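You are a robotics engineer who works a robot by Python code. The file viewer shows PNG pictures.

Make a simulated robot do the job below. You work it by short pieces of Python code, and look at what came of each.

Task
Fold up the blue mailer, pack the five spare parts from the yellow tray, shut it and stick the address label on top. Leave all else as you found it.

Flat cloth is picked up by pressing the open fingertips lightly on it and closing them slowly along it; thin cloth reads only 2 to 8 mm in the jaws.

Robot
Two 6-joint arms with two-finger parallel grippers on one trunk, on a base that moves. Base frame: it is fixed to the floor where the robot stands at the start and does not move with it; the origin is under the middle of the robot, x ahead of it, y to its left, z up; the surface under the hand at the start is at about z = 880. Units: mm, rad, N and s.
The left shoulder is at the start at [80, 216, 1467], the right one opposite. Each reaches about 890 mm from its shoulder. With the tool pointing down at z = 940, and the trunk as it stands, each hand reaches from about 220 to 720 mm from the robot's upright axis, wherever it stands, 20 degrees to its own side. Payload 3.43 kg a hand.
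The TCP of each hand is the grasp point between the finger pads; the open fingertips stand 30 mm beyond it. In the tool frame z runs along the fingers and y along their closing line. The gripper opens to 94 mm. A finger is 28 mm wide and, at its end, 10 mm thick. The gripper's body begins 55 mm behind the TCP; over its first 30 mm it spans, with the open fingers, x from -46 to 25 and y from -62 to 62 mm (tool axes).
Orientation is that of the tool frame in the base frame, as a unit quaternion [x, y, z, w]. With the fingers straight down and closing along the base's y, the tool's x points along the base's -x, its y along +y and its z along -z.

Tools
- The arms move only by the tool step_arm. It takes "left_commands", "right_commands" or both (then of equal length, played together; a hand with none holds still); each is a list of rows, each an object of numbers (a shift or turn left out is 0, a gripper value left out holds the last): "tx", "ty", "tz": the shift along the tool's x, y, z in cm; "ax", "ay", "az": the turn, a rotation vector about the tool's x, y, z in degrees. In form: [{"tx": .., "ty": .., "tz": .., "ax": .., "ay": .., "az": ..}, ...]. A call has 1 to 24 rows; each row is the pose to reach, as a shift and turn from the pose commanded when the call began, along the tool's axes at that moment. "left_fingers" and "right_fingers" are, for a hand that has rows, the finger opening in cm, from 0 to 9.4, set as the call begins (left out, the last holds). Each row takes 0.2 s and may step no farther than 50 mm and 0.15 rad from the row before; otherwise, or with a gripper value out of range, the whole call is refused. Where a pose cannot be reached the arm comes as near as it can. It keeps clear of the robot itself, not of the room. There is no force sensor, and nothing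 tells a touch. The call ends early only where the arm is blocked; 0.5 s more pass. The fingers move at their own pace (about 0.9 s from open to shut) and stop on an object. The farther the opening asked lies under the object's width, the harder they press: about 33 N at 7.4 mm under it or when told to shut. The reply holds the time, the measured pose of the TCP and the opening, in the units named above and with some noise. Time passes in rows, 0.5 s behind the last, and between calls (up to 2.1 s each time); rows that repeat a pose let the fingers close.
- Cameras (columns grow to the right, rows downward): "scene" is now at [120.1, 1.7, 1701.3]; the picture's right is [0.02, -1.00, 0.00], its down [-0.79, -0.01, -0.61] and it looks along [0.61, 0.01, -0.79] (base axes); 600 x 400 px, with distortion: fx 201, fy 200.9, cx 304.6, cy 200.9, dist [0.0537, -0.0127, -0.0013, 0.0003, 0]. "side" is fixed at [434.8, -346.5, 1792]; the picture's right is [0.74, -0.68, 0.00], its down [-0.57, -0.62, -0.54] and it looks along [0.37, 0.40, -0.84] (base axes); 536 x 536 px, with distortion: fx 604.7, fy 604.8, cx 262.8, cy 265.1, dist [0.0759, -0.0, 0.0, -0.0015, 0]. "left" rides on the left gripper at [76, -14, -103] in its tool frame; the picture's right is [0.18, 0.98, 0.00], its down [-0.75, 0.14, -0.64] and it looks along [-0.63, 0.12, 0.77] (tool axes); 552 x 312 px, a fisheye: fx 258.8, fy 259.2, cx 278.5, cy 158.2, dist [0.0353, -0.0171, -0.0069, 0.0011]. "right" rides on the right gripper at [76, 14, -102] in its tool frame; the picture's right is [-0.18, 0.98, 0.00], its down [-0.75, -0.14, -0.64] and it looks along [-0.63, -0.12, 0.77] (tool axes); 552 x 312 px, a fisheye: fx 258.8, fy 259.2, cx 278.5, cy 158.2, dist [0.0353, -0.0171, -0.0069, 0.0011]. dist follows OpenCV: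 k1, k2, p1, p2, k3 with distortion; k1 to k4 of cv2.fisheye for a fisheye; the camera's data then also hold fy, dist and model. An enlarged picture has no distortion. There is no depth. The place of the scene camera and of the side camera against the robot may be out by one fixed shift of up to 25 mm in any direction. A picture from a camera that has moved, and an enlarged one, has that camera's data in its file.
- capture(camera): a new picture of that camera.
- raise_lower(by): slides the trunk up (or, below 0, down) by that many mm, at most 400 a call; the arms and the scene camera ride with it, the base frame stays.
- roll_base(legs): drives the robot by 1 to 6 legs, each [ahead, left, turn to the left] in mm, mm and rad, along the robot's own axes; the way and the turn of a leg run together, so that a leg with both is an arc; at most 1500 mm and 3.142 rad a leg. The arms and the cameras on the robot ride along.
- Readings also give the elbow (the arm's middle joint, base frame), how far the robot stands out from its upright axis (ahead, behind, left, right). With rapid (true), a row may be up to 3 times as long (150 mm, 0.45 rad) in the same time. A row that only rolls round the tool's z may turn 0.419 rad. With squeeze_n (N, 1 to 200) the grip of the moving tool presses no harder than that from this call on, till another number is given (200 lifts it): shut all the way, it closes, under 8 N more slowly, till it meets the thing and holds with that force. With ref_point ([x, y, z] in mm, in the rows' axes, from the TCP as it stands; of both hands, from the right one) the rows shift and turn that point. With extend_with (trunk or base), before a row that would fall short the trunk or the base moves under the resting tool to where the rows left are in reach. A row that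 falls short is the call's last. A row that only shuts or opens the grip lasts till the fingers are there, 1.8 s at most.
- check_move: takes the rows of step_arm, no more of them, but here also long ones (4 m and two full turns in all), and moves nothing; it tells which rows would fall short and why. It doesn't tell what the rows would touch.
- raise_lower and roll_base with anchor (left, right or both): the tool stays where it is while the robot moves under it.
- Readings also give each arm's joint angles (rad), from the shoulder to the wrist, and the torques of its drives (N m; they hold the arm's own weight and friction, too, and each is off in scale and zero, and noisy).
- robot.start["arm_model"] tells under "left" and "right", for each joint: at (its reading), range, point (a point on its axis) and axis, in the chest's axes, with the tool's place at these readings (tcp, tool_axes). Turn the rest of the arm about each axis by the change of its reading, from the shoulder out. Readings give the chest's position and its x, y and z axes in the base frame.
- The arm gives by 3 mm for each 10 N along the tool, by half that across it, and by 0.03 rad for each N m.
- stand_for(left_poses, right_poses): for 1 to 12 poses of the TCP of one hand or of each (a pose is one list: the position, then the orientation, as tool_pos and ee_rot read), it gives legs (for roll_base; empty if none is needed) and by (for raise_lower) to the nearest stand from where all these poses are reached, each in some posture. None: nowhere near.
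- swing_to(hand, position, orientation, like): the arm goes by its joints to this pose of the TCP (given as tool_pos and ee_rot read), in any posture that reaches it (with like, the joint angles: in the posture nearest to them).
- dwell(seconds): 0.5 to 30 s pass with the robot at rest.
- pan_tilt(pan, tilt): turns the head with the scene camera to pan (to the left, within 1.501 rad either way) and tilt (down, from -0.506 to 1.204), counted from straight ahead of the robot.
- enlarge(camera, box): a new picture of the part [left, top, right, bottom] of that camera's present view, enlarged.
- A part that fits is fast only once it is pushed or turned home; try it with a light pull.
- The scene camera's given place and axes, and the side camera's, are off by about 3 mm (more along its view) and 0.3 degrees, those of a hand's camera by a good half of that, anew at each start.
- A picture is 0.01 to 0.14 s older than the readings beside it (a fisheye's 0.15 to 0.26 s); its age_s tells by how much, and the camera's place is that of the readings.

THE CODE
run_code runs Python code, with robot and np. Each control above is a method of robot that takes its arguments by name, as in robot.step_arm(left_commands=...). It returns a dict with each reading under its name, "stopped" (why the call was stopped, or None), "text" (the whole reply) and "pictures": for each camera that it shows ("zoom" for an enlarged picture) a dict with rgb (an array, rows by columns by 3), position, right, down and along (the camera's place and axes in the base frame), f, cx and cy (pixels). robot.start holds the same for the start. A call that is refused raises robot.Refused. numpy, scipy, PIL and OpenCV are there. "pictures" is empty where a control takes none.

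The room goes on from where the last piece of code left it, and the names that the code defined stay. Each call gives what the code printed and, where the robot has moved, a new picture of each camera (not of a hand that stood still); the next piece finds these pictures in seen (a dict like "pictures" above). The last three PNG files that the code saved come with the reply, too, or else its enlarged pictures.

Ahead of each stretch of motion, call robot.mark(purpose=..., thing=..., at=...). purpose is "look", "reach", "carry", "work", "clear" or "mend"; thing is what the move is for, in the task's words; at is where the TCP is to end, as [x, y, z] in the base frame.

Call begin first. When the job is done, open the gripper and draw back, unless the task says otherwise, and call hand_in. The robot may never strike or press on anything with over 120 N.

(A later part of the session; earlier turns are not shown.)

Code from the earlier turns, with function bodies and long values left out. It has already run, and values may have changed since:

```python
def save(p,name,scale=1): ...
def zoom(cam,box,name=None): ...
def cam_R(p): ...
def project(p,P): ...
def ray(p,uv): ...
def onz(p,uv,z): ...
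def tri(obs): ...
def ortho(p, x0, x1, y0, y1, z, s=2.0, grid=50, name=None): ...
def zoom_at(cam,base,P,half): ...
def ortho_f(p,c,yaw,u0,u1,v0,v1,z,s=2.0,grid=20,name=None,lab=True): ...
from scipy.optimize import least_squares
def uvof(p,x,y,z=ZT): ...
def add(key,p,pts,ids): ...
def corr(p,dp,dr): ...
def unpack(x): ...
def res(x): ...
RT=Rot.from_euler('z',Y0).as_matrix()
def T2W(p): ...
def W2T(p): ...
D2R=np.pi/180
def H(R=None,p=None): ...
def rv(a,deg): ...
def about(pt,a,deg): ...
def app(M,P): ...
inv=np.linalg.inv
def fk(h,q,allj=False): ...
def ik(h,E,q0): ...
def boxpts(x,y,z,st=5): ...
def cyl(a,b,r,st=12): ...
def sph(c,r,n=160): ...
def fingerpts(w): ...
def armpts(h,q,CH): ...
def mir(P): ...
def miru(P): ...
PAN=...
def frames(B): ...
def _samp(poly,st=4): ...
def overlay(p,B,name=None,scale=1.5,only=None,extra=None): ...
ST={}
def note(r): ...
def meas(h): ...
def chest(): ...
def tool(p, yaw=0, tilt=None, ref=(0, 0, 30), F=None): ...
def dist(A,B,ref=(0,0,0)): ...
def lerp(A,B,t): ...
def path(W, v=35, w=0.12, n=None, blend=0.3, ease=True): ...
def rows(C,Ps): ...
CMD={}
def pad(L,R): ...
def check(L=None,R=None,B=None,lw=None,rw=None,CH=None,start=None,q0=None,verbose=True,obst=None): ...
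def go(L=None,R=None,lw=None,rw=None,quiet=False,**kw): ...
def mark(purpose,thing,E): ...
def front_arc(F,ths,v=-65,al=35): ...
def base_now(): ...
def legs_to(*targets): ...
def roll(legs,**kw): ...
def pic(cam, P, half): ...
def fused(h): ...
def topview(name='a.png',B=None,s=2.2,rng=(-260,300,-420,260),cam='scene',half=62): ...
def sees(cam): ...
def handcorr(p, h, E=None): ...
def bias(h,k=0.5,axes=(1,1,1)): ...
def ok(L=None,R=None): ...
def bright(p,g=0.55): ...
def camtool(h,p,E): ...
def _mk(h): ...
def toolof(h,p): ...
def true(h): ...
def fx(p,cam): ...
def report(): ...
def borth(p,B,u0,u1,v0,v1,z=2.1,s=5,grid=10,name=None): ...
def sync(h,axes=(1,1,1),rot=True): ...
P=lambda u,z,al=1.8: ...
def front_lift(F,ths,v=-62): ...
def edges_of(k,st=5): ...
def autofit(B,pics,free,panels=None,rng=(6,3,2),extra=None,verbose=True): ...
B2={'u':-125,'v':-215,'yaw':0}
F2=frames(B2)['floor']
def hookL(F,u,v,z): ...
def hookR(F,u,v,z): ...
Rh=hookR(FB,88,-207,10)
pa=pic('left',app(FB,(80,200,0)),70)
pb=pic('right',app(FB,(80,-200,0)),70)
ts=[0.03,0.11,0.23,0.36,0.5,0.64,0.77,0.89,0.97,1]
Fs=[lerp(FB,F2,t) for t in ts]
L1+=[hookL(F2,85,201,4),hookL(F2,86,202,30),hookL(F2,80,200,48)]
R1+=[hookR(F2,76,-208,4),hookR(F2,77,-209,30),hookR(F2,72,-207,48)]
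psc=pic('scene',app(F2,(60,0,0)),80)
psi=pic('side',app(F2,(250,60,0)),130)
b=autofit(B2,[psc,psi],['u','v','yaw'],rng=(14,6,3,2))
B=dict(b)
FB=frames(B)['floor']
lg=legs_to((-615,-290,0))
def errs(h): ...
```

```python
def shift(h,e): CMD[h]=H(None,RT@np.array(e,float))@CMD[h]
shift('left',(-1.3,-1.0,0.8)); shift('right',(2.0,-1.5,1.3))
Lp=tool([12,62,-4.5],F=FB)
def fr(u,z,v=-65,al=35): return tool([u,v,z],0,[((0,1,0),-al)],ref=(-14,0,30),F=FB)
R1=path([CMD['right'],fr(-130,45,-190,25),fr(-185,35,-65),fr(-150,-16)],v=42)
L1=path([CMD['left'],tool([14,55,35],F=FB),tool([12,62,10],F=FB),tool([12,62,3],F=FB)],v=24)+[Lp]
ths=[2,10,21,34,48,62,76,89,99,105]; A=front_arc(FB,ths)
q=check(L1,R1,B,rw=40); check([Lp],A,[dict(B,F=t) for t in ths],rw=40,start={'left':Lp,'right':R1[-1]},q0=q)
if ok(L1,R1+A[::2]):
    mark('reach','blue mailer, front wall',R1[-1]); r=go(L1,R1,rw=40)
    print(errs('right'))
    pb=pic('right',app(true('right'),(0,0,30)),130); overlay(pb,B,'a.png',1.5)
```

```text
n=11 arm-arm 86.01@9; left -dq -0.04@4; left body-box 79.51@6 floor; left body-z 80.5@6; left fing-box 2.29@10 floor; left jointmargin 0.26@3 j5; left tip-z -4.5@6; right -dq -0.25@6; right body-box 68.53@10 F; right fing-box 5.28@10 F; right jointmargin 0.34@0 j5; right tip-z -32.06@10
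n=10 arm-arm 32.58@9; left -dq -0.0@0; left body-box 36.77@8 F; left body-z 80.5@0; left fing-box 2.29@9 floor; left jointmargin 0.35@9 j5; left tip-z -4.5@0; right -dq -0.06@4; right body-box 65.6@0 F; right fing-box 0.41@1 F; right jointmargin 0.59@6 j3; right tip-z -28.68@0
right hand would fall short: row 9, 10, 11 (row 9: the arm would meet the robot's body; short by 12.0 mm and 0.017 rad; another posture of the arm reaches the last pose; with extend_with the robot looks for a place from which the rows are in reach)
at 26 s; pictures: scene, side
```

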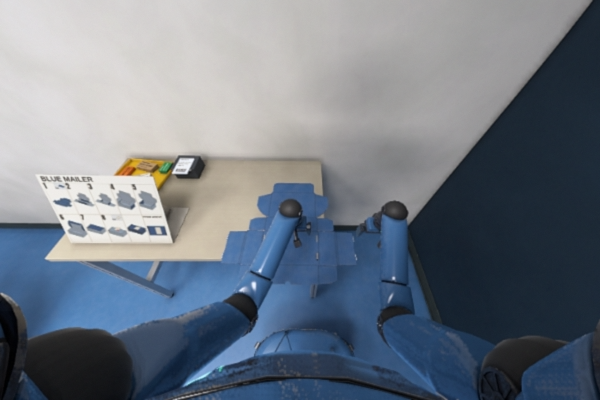

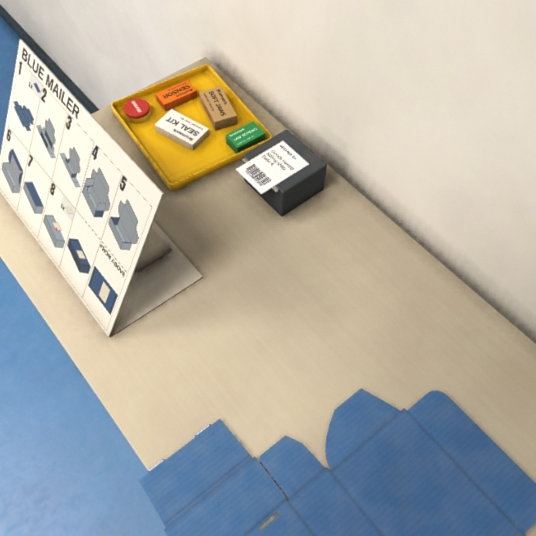

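```python
VV,AL=-92,30
R1=path([CMD['right'],fr(-130,45,-200,22),fr(-180,35,VV,AL),fr(-151,-17,VV,AL)],v=42)
ths=[2,10,21,34,48,62,76,89,99,105]; A=front_arc(FB,ths,VV,AL)
q=check(L1,R1,B,rw=36); check([Lp],A,[dict(B,F=t) for t in ths],rw=36,start={'left':Lp,'right':R1[-1]},q0=q)
if ok(L1,R1+A):
    mark('reach','blue mailer, front wall',R1[-1]); r=go(L1,R1,rw=36)
    print(errs('right'))
    pb=pic('right',app(true('right'),(0,0,30)),130); overlay(pb,B,'a.png',1.5)
```

```text
n=11 arm-arm 107.06@9; left -dq -0.04@4; left body-box 79.51@6 floor; left body-z 80.5@6; left fing-box 2.29@10 floor; left jointmargin 0.26@3 j5; left tip-z -4.5@6; right -dq -0.23@7; right body-box 67.7@10 F; right fing-box 5.01@10 F; right jointmargin 0.34@0 j5; right tip-z -31.0@10
n=10 arm-arm 56.39@9; left -dq -0.0@0; left body-box 36.77@8 F; left body-z 80.5@0; left fing-box 2.29@9 floor; left jointmargin 0.35@9 j5; left tip-z -4.5@0; right -dq -0.06@4; right body-box 65.55@0 F; right fing-box 0.43@1 F; right jointmargin 0.53@5 j3; right tip-z -27.49@0
left tip [-113.9 -153.2    3.1] err [-0.8  0.9  7.6] rot err [-0.01 -0.09  0.12] w 93.9 tq [-0.07, 4.92, 1.12, 2.6, 0.1, 1.18, -0.26]
right tip [-289.5 -307.7  -21.8] err [-1.5  0.7  2.2] rot err [ 0.09 -0.26  0.35] w 35.6 tq [-0.33, 4.04, 0.14, 6.5, -0.63, 0.25, -0.1]
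[[ 0.735  0.368 -0.181]
 [ 1.194  0.492  0.969]
 [-1.608  0.55   2.163]]
at 29 s; pictures: scene, right, left, side, a.png
```

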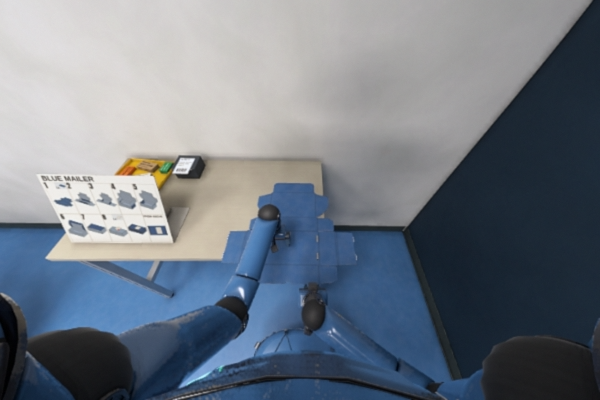

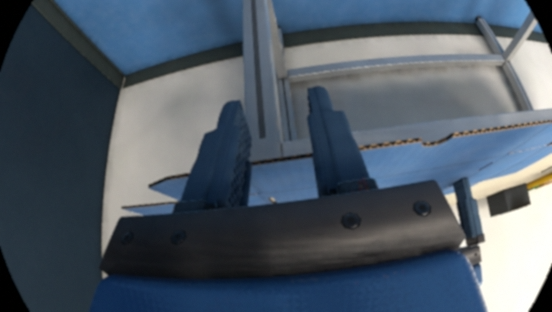

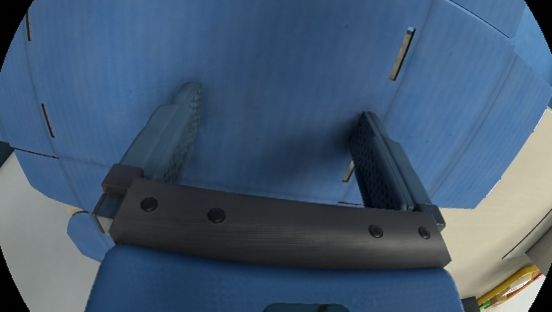

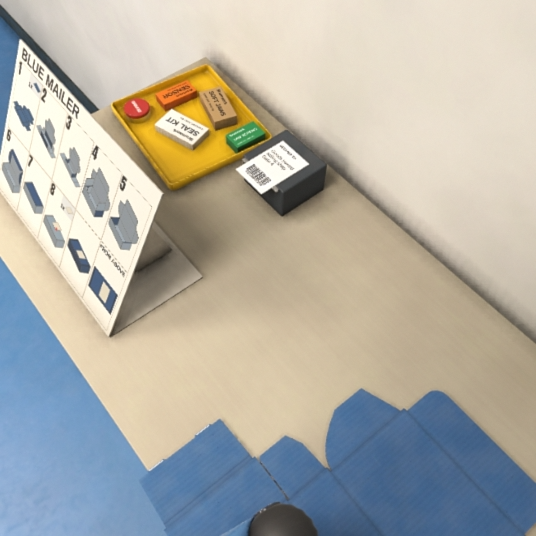

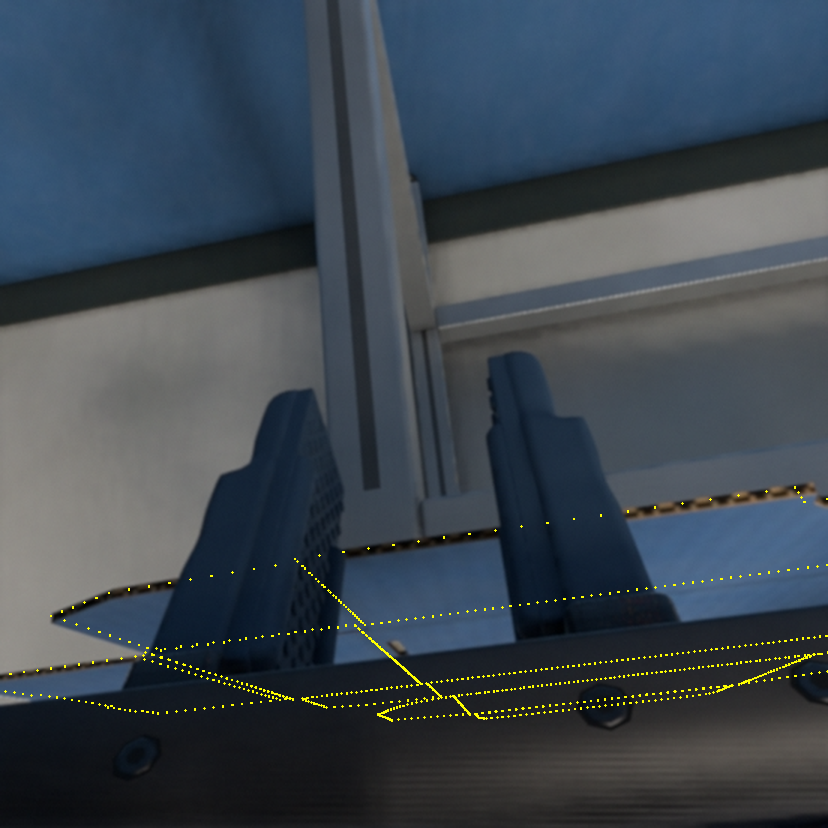

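```python
mark('work','blue mailer, front wall',A[-1]); r=go(None,A)
print(errs('right'))
p=pic('scene',app(FB,(0,0,30)),65); overlay(p,dict(B,F=105),'a.png',2);
```

```text
left tip [-112.3 -152.1    3.3] err [0.8 2.1 7.8] rot err [ 0.07 -0.2   0.74] w 93.8 tq [-0.28, 3.86, 0.58, 2.17, 0.1, 0.34, -0.6]
right tip [-205.  -309.    52.8] err [-3.3 -0.7 -0.4] rot err [ 0.07 -0.1   0.43] w 35.6 tq [-0.11, 8.59, -0.41, 6.87, -1.0, 1.04, 0.03]
[[-2.743 -1.307 -1.561]
 [-1.782 -0.491 -0.495]
 [-3.314 -0.834 -0.443]]
at 31 s; pictures: scene, right, side, a.png
```

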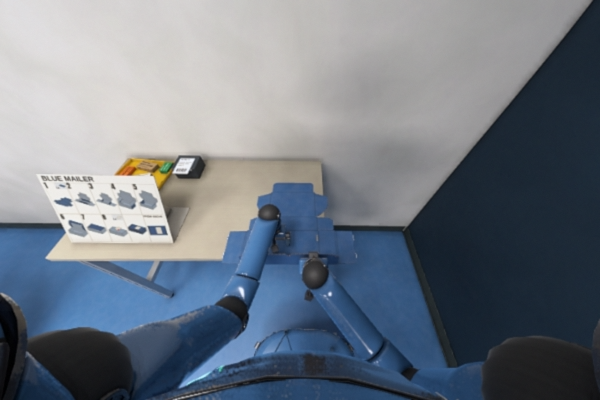

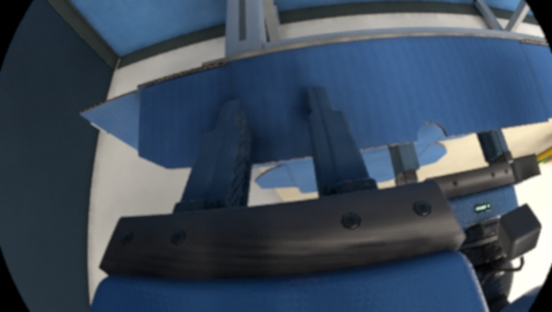

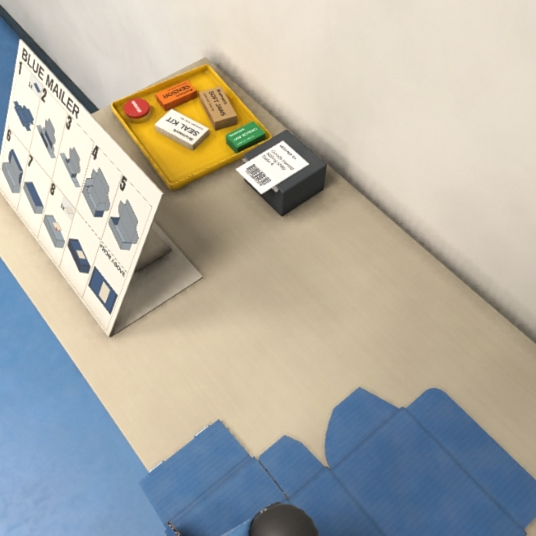

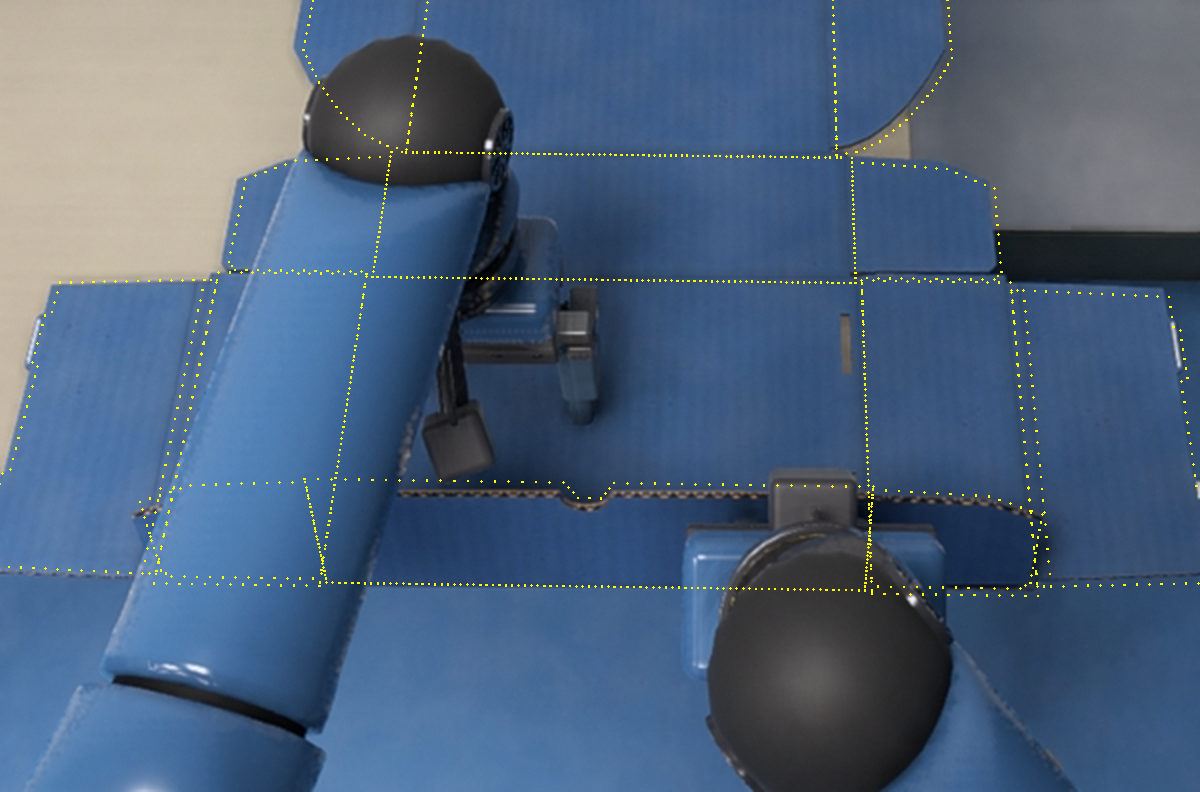

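```python
def fitB(B,free,cams=('scene','side'),panels=None,rng=(8,4,2),half=80):
    F=frames(B)['floor']; ps=[]
    if 'scene' in cams: ps.append(pic('scene',app(F,(40,0,0)),half))
    if 'side' in cams: ps.append(pic('side',app(F,(230,80,0)),130))
    return autofit(B,ps,free,panels=panels,rng=rng),ps
def angfit(B,obs,free):
    # obs: (picture, pixel, panel, local point)
    x0=np.array([B.get(f,0) for f in free],float)
    def rs(x):
        M=frames(dict(B,**dict(zip(free,x)))); r=[]
        for p,uv,k,l in obs:
            X=app(M[k],np.r_[l,1.0] if len(l)==2 else l); r+=list((project(p,X)-np.array(uv))*((X-p['position'])@np.array(p['along']))/p['f'])
        return np.r_[r,(x-x0)*0.01]
    s=least_squares(rs,x0); b=dict(B,**{f:round(float(v),1) for f,v in zip(free,s.x)})
    print({f:b[f] for f in free},'res',np.round(s.fun[:-len(free)],1)); return b
flat=[k for k in PAN if k not in('F','eFL','eFR')]
b,ps=fitB(dict(B,F=100),['u','v','yaw'],panels=flat)
angfit(b,[(p,(612/2,494/2),'F',(-154.5,-11)),(p,(562/2,494/2),'F',(-154.5,11))],['F'])
A2=front_arc(FB,[97,84,70,60],VV,AL)
mark('work','blue mailer, front wall',A2[-1]); r=go(None,A2)
print(errs('right'))
B,ps=fitB(b,['u','v','yaw'],panels=flat); FB=frames(B)['floor']
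p=pic('scene',app(FB,(-40,0,30)),60); overlay(p,dict(B,F=70),'a.png',2);
```

```text
{'u': (-122.82, 0.2), 'v': (-214.53, 0.2), 'yaw': (0.77, 0.0)} n 242 med 0.7
{'F': 98.6} res [-0.6 -0.  -1.  -0.1]
left tip [-112.2 -152.1    3.2] err [0.9 2.1 7.7] rot err [ 0.07 -0.15  0.73] w 93.8 tq [-0.12, 3.61, 0.58, 2.24, 0.11, 0.47, -0.55]
right tip [-251.9 -305.9   47. ] err [-4.   2.4  0.7] rot err [ 0.08 -0.17  0.46] w 35.6 tq [-0.06, 6.03, -0.36, 6.79, -0.59, 0.48, -0.02]
[[-1.95  -0.31  -0.608]
 [-1.033 -0.748 -0.386]
 [-4.098  2.223  0.664]]
{'u': (-122.93, 0.1), 'v': (-214.49, 0.2), 'yaw': (0.74, 0.0)} n 240 med 0.72
at 32 s; pictures: scene, right, side, a.png
```

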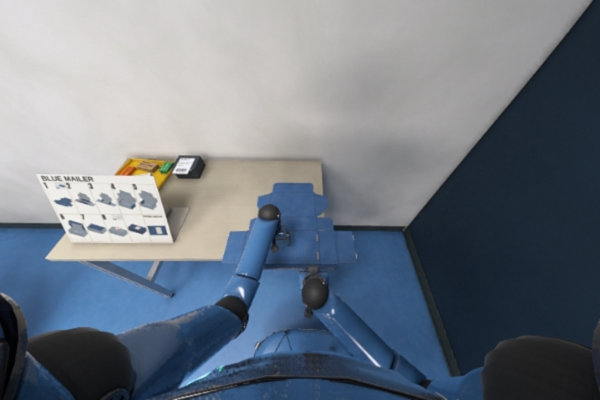

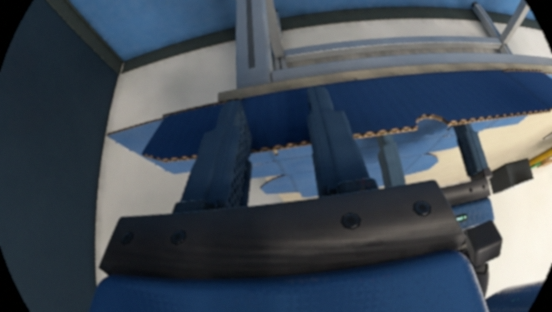

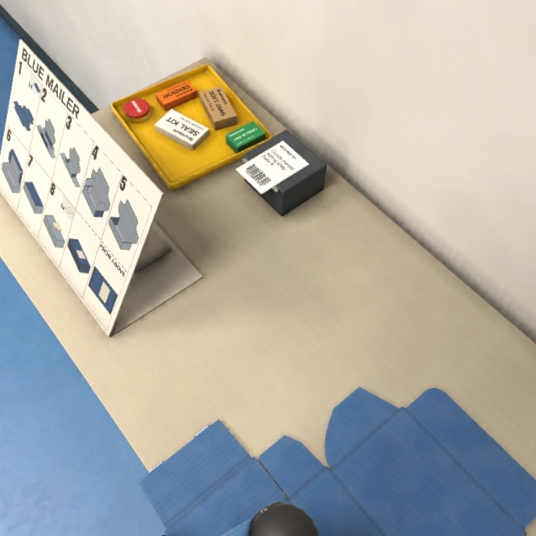

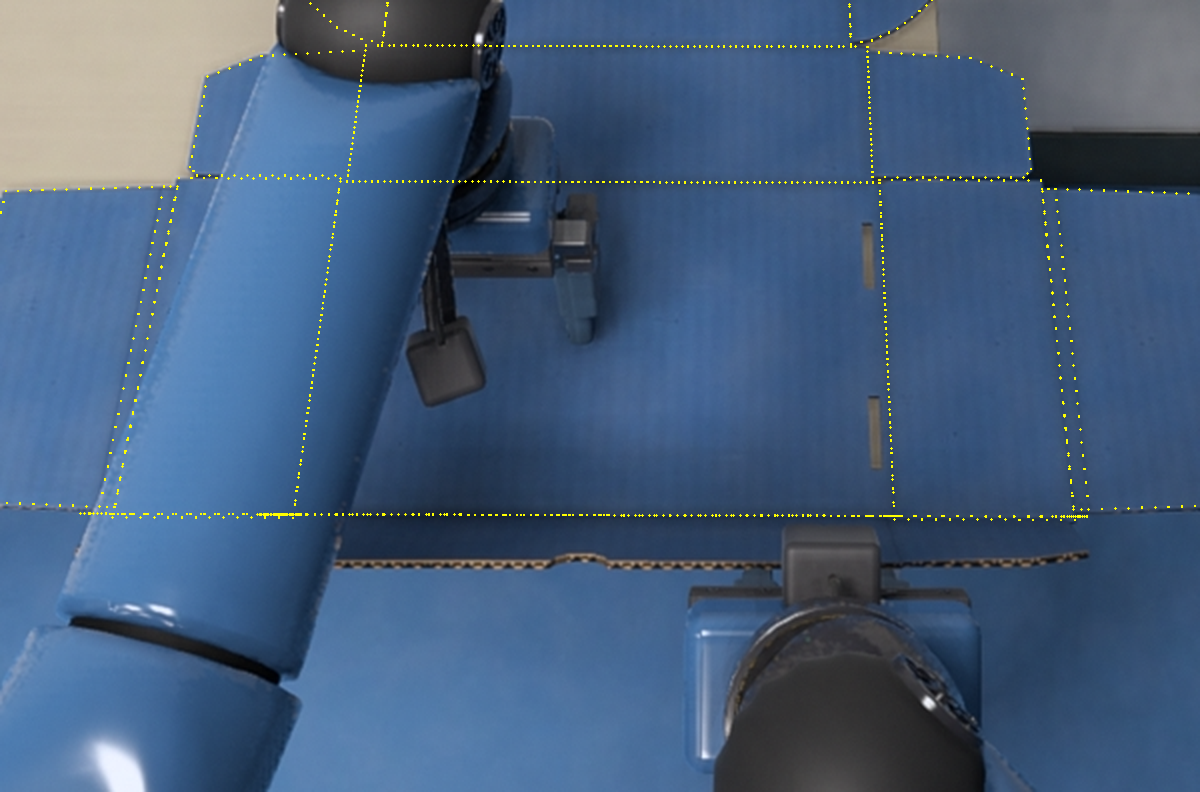

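```python
b=angfit(dict(B,F=55),[(p,(609/2,564/2),'F',(-154.5,-11)),(p,(554/2,563/2),'F',(-154.5,11)),(p,(1088/2,554/2),'eFR',(-137,-198.5))],['F','eFR'])
pb=pic('right',app(true('right'),(-14,0,20)),70); pb['rgb']=bright(pb,.6); overlay(pb,b,'a.png',1.8,extra=app(true('right'),[(-14,19.4,30),(-14,-19.4,30),(-14,19.4,15),(-14,-19.4,15)]))
pl=pic('left',app(frames(b)['F'],(-140,-60,1)),100); pl['rgb']=bright(pl,.7); overlay(pl,b,'b.png',1.8);
print(app(inv(frames(b)['F'])@CMD['right'],(-14,0,30)))
```

```text
{'F': 56.2, 'eFR': -0.4} res [-0.6 -0.2 -1.5  0.2 -0.3  0. ]
Traceback (most recent call last):
  File "code38", line 4, in <module>
    pl=pic('left',app(frames(b)['F'],(-140,-60,1)),100); pl['rgb']=bright(pl,.7); overlay(pl,b,'b.png',1.8);
  File "code16", line 6, in pic
    return fx(zoom_at(cam,base,P,half),cam)
              ~~~~~~~^^^^^^^^^^^^^^^^^
  File "code5", line 6, in zoom_at
    return zoom(cam,[int(round(b)) for b in box])
  File "code2", line 3, in zoom
    r=robot.enlarge(camera=cam,box=box); z=r['pictures']['zoom']
Refused: -4 is not a number from 0 to 312
at 32 s; pictures: a.png
```

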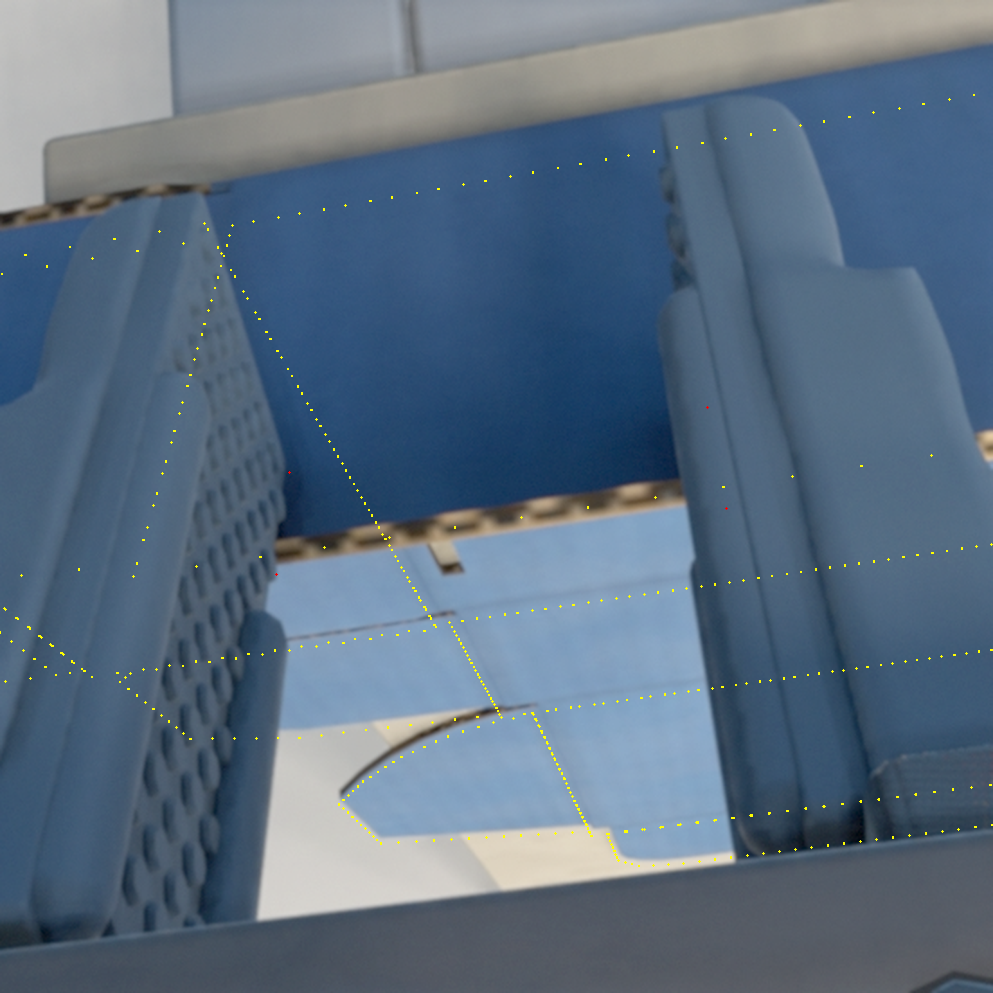

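```python
ths=[66,82,98,114,128,136,138]; A=front_arc(FB,ths,VV,AL)
check(None,A,[dict(B,F=t) for t in ths])
mark('work','blue mailer, front wall',A[-1]); r=go(None,A)
print(errs('right'))
B,ps=fitB(B,['u','v','yaw'],panels=flat); 
p=pic('scene',app(FB,(-40,0,30)),60); overlay(p,dict(B,F=135),'a.png',2);
```

```text
n=7 arm-arm 44.77@6; left -dq -0.02@0; left body-box 27.47@4 F; left body-z 80.5@0; left fing-box 1.76@6 floor; left jointmargin 0.35@6 j5; left tip-z -4.5@0; right -dq -0.05@1; right body-box 71.21@0 F; right fing-box 2.1@0 F; right jointmargin 0.53@0 j3; right tip-z 28.56@6
left tip [-112.2 -152.     3.2] err [0.9 2.1 7.7] rot err [ 0.07 -0.23  0.72] w 93.8 tq [0.72, 3.54, 0.63, 1.84, 0.33, 0.14, -0.56]
right tip [-171.8 -308.6   36.8] err [-3.1 -1.5  1.2] rot err [ 0.   -0.32  0.12] w 35.6 tq [-0.76, 9.38, 0.23, 5.88, -0.58, 1.02, 0.02]
[[-3.329 -0.1    1.059]
 [-2.247 -0.864  1.445]
 [-3.238 -1.538  1.149]]
{'u': (-122.9, 0.2), 'v': (-214.6, 0.2), 'yaw': (0.75, 0.0)} n 243 med 0.68
at 34 s; pictures: scene, right, side, a.png
```

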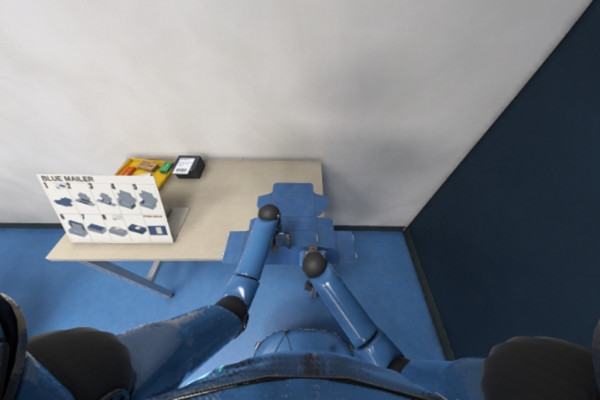

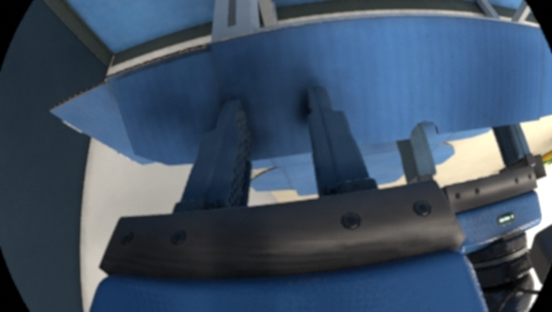

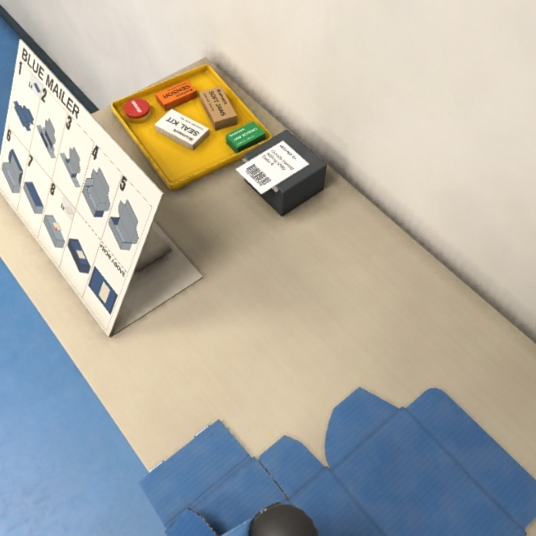

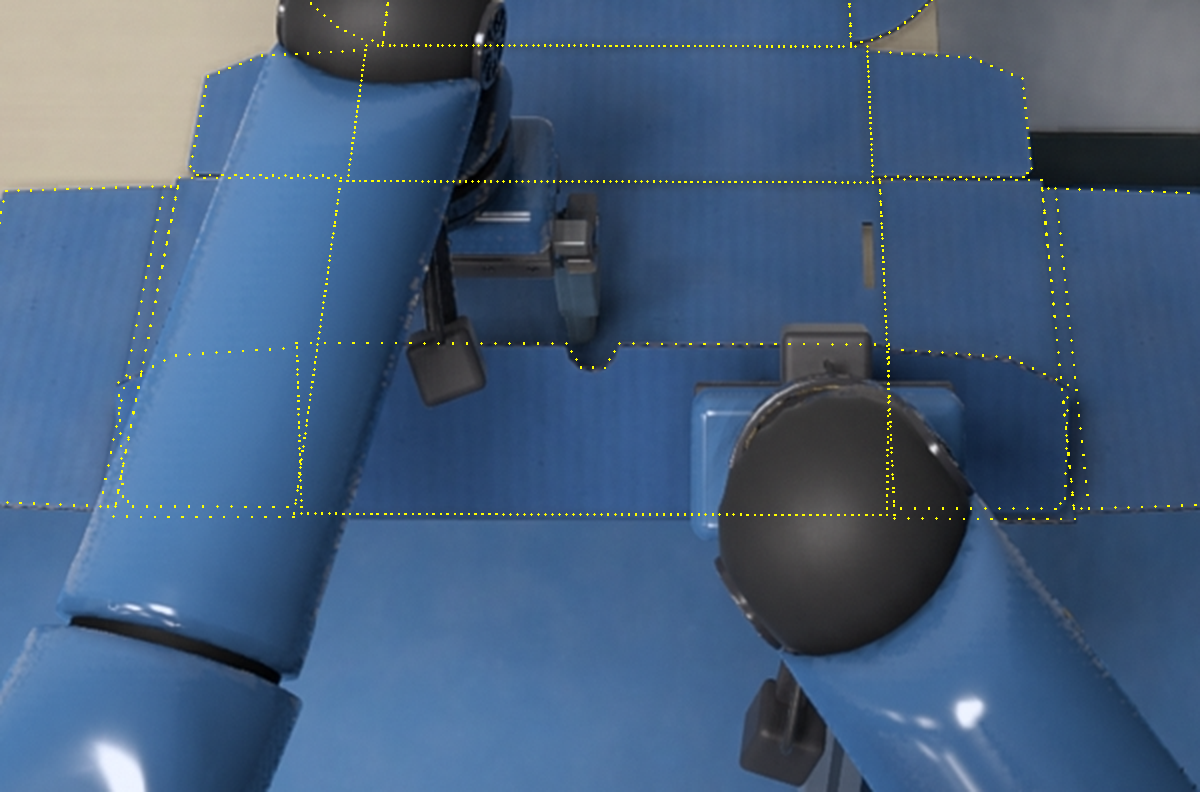

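```python
A2=front_arc(FB,[130,112,92,74,62],VV,AL)
mark('clear','blue mailer, front wall',A2[-1]); r=go(None,A2)
p=pic('scene',app(FB,(-40,0,30)),60); overlay(p,dict(B,F=85),'a.png',2);
```

```text
left tip [-112.2 -152.     3.2] err [0.9 2.1 7.7] rot err [ 0.07 -0.15  0.7 ] w 93.8 tq [-0.22, 4.02, 0.6, 2.56, 0.13, 0.53, -0.46]
right tip [-243.5 -309.    49.2] err [-0.6 -0.9  1.8] rot err [ 0.01 -0.38  0.21] w 35.6 tq [-0.29, 5.62, -0.08, 6.63, -0.6, 0.41, -0.06]
at 35 s; pictures: scene, right, side, a.png
```

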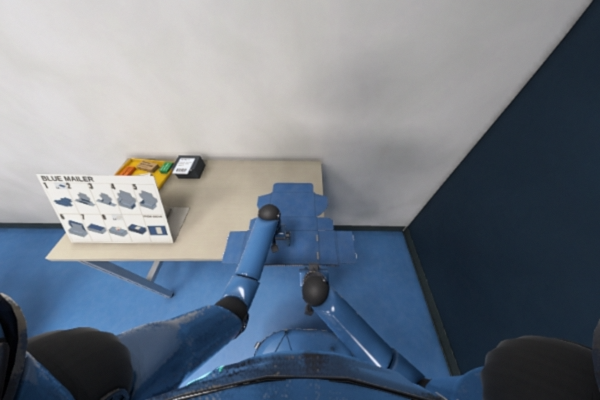

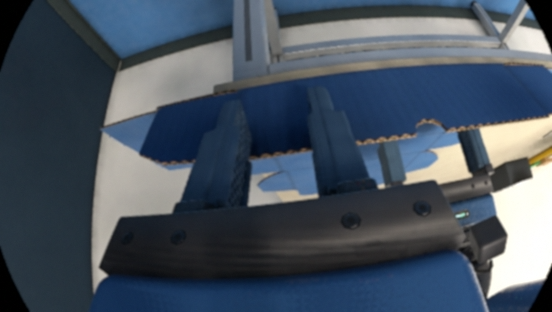

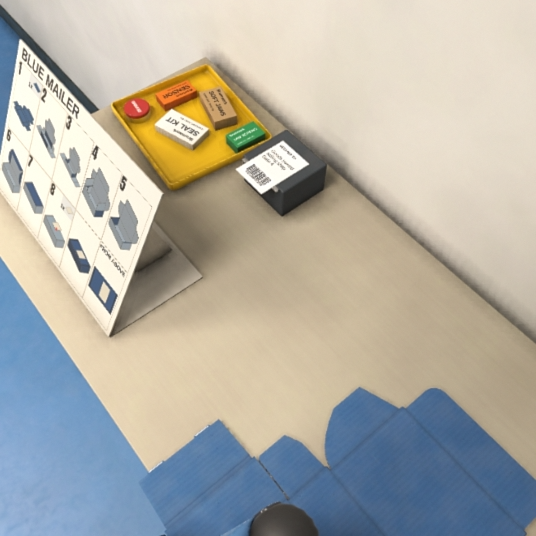

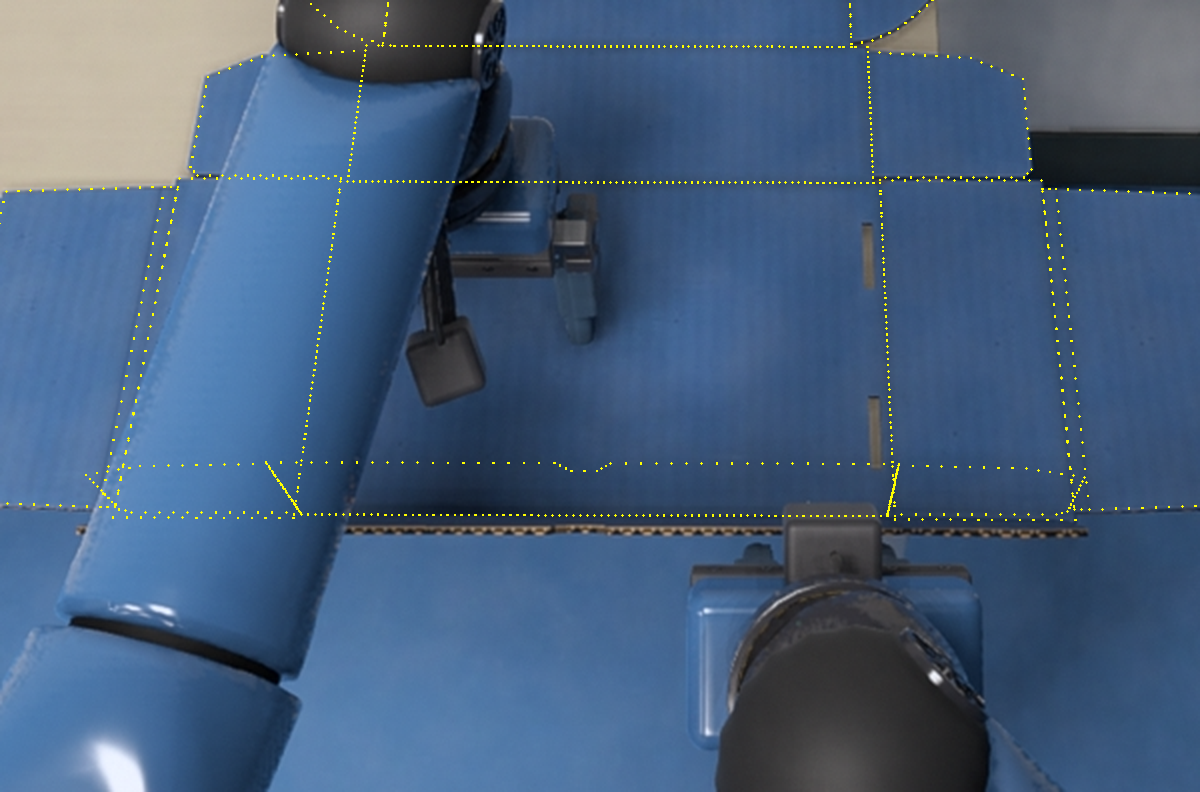

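```python
b=angfit(dict(B,F=65),[(p,(609/2,529.5/2),'F',(-154.5,-11)),(p,(554/2,529/2),'F',(-154.5,11)),(p,(1087/2,535/2),'eFR',(-137,-198.5))],['F','eFR'])
print(app(inv(frames(b)['F'])@CMD['right'],(-14,0,30)),app(inv(frames(b)['F'])@true('right'),(-14,0,30)))
pb2=pic('right',app(true('right'),(-14,0,20)),70); pb2['rgb']=bright(pb2,.6)
save(np.hstack([pb['rgb'],pb2['rgb']]),'a.png',1.5)
p3=pic('scene',app(FB,(-95,-92,60)),16); save(p3,'b.png',1.5)
```

```text
{'F': 65.9, 'eFR': -2.3} res [-0.2 -0.1 -1.   0.1  0.2  0. ]
[-140.309  -91.871   -4.187] [-142.311  -92.76    -3.987]
at 35 s; pictures: a.png, b.png
```

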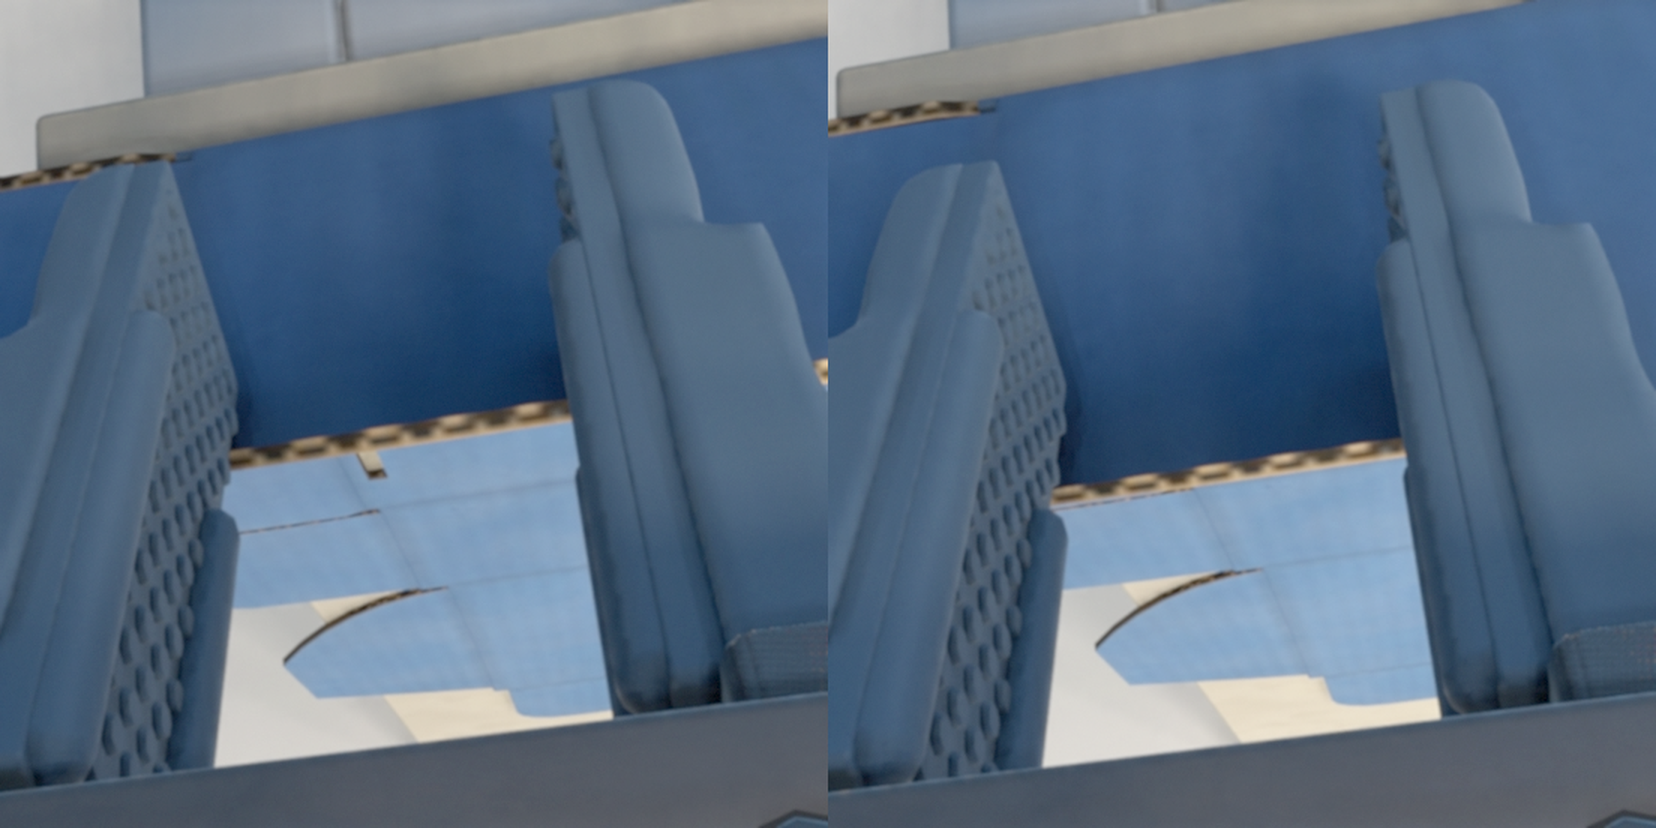

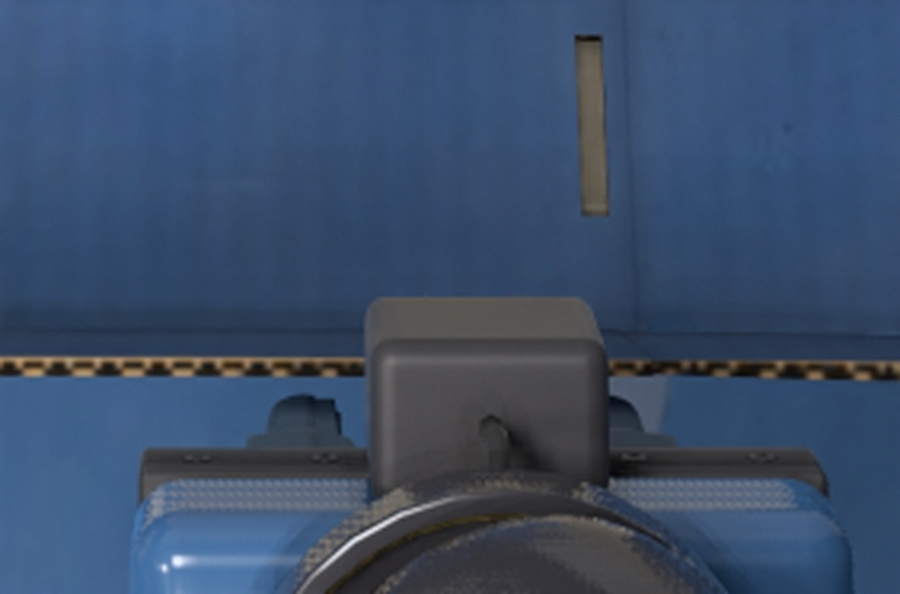

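```python
def front_push(ths,v=VV):
    out=[]
    for th in ths:
        t=th*D2R; e=np.array([-np.cos(t),np.sin(t)]); nrm=np.array([-np.sin(t),-np.cos(t)])
        al=np.interp(th,[62,110,172],[30,26,4]); p=np.array([-79.5,1])+62*e+nrm
        out.append(tool([p[0],v,p[1]],0,[((0,1,0),-al)],ref=(-14,0,30),F=FB))
    return out
ths=[72,92,114,134,151,164,172,173]; A=front_push(ths)
ths2=[166,148,128,108,90,76,68]; A2=front_push(ths2)
check(None,A+A2,[dict(B,F=t) for t in ths+ths2])
mark('work','blue mailer, front wall',A[-1]); r=go(None,A)
p0=pic('scene',app(FB,(-40,0,30)),60); overlay(p0,dict(B,F=170),'b.png',2); print(errs('right'))
r=go(None,A2)
p=pic('scene',app(FB,(-40,0,30)),60); overlay(p,dict(B,F=85),'a.png',2);
```

```text
n=15 arm-arm 28.25@7; left -dq -0.02@0; left body-box 27.45@10 F; left body-z 80.5@0; left fing-box 1.22@7 F; left jointmargin 0.35@14 j5; left tip-z -4.5@0; right -dq -0.13@9; right body-box 72.29@14 F; right body-z 91.62@7; right fing-box 1.46@0 F; right jointmargin 0.35@6 j5; right tip-z 7.6@7
left tip [-113.4 -154.2    2.2] err [-0.3 -0.   6.7] rot err [-0.01 -0.19  0.21] w 93.9 tq [0.18, 3.77, 0.64, 2.88, -0.25, 0.62, -0.28]
right tip [-155.4 -305.    20.2] err [-1.6  1.9 11.6] rot err [ 0.18 -0.82  0.61] w 35.4 tq [1.27, 6.4, -0.47, -0.02, -0.72, 1.56, 0.24]
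[[-1.727  1.726 11.101]
 [-1.594  2.232 10.717]
 [-2.063  1.813 11.554]]
left tip [-113.6 -153.6    2. ] err [-0.5  0.5  6.5] rot err [-0.04 -0.06  0.24] w 93.9 tq [0.29, 4.95, 0.96, 2.78, -0.25, 1.12, -0.36]
right tip [-239.4 -308.5   52.9] err [-1.8 -0.6  1.7] rot err [-0.13 -0.03  0.19] w 35.6 tq [-0.78, 5.27, 0.12, 6.17, -0.7, 0.4, -0.06]
at 39 s; pictures: scene, right, side, b.png, a.png
```

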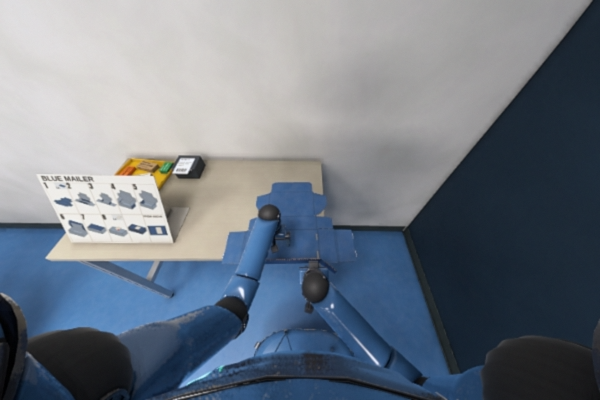

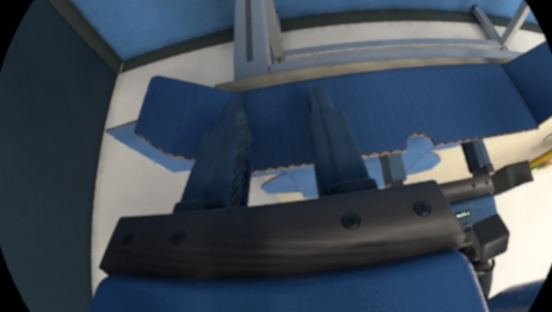

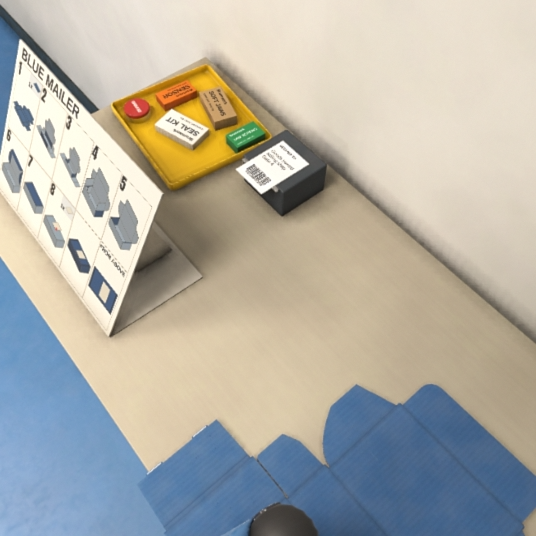

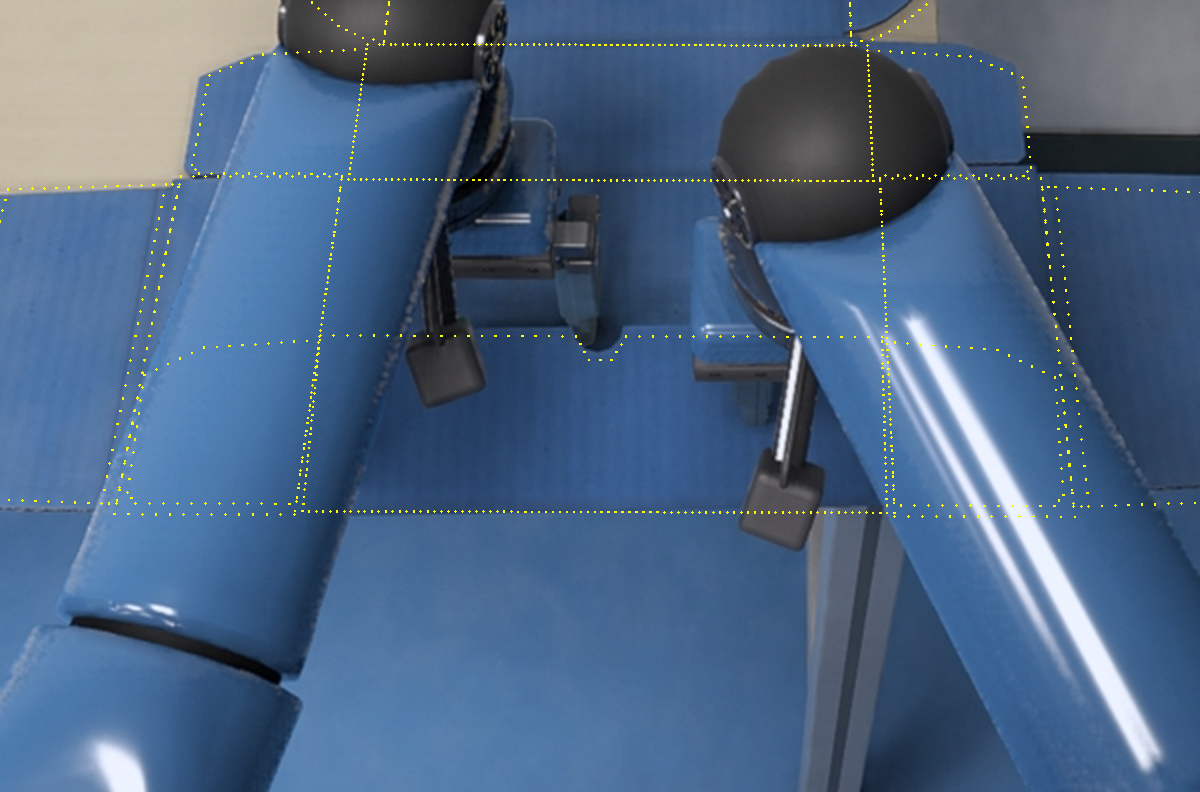

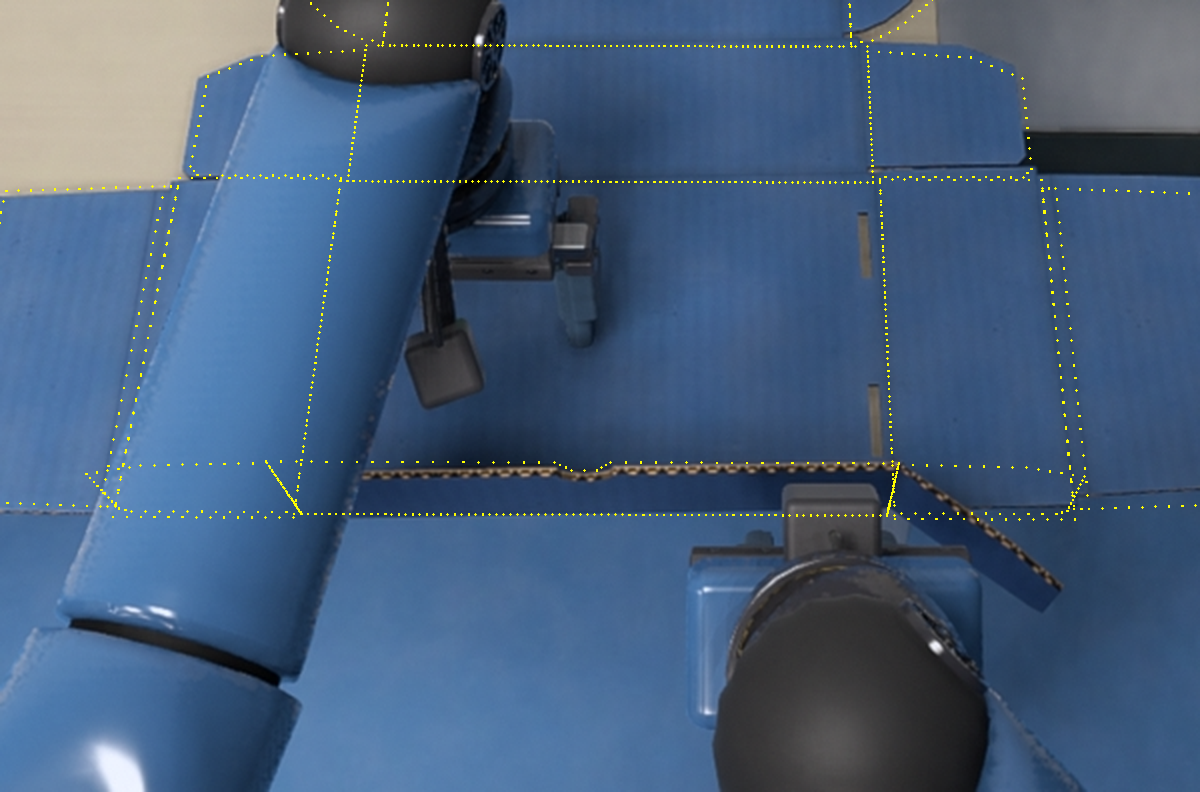

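```python
B,ps=fitB(B,['u','v','yaw'],panels=flat); FB=frames(B)['floor']
B=angfit(dict(B,F=82,eFR=-35),[(p,(610/2,470/2),'F',(-154.5,-11)),(p,(555/2,472/2),'F',(-154.5,11)),(p,(897/2,466/2),'F',(-154.5,-123.5)),(p,(1062/2,588/2),'eFR',(-137,-198.5))],['F','eFR'])
B['eFL']=B['eFR']
pr=pic('right',app(FB,(-90,60,40)),150); overlay(pr,B,'a.png',2)
pl=pic('left',app(FB,(-60,110,2)),150); overlay(pl,B,'b.png',2)
print(app(inv(FB)@true('left'),[(14,48.6,30),(14,-48.6,30)]))
```

```text
{'u': (-120.06, 0.2), 'v': (-214.01, 0.2), 'yaw': (1.95, 0.0)} n 251 med 0.69
{'F': 80.1, 'eFR': -35.8} res [ 1.3  0.3  0.7 -0.1  1.9 -0.1 -0.4 -0.2]
[[ -4.109 109.127   1.925]
 [ -6.893  11.967   1.996]]
at 39 s; pictures: a.png, b.png
```

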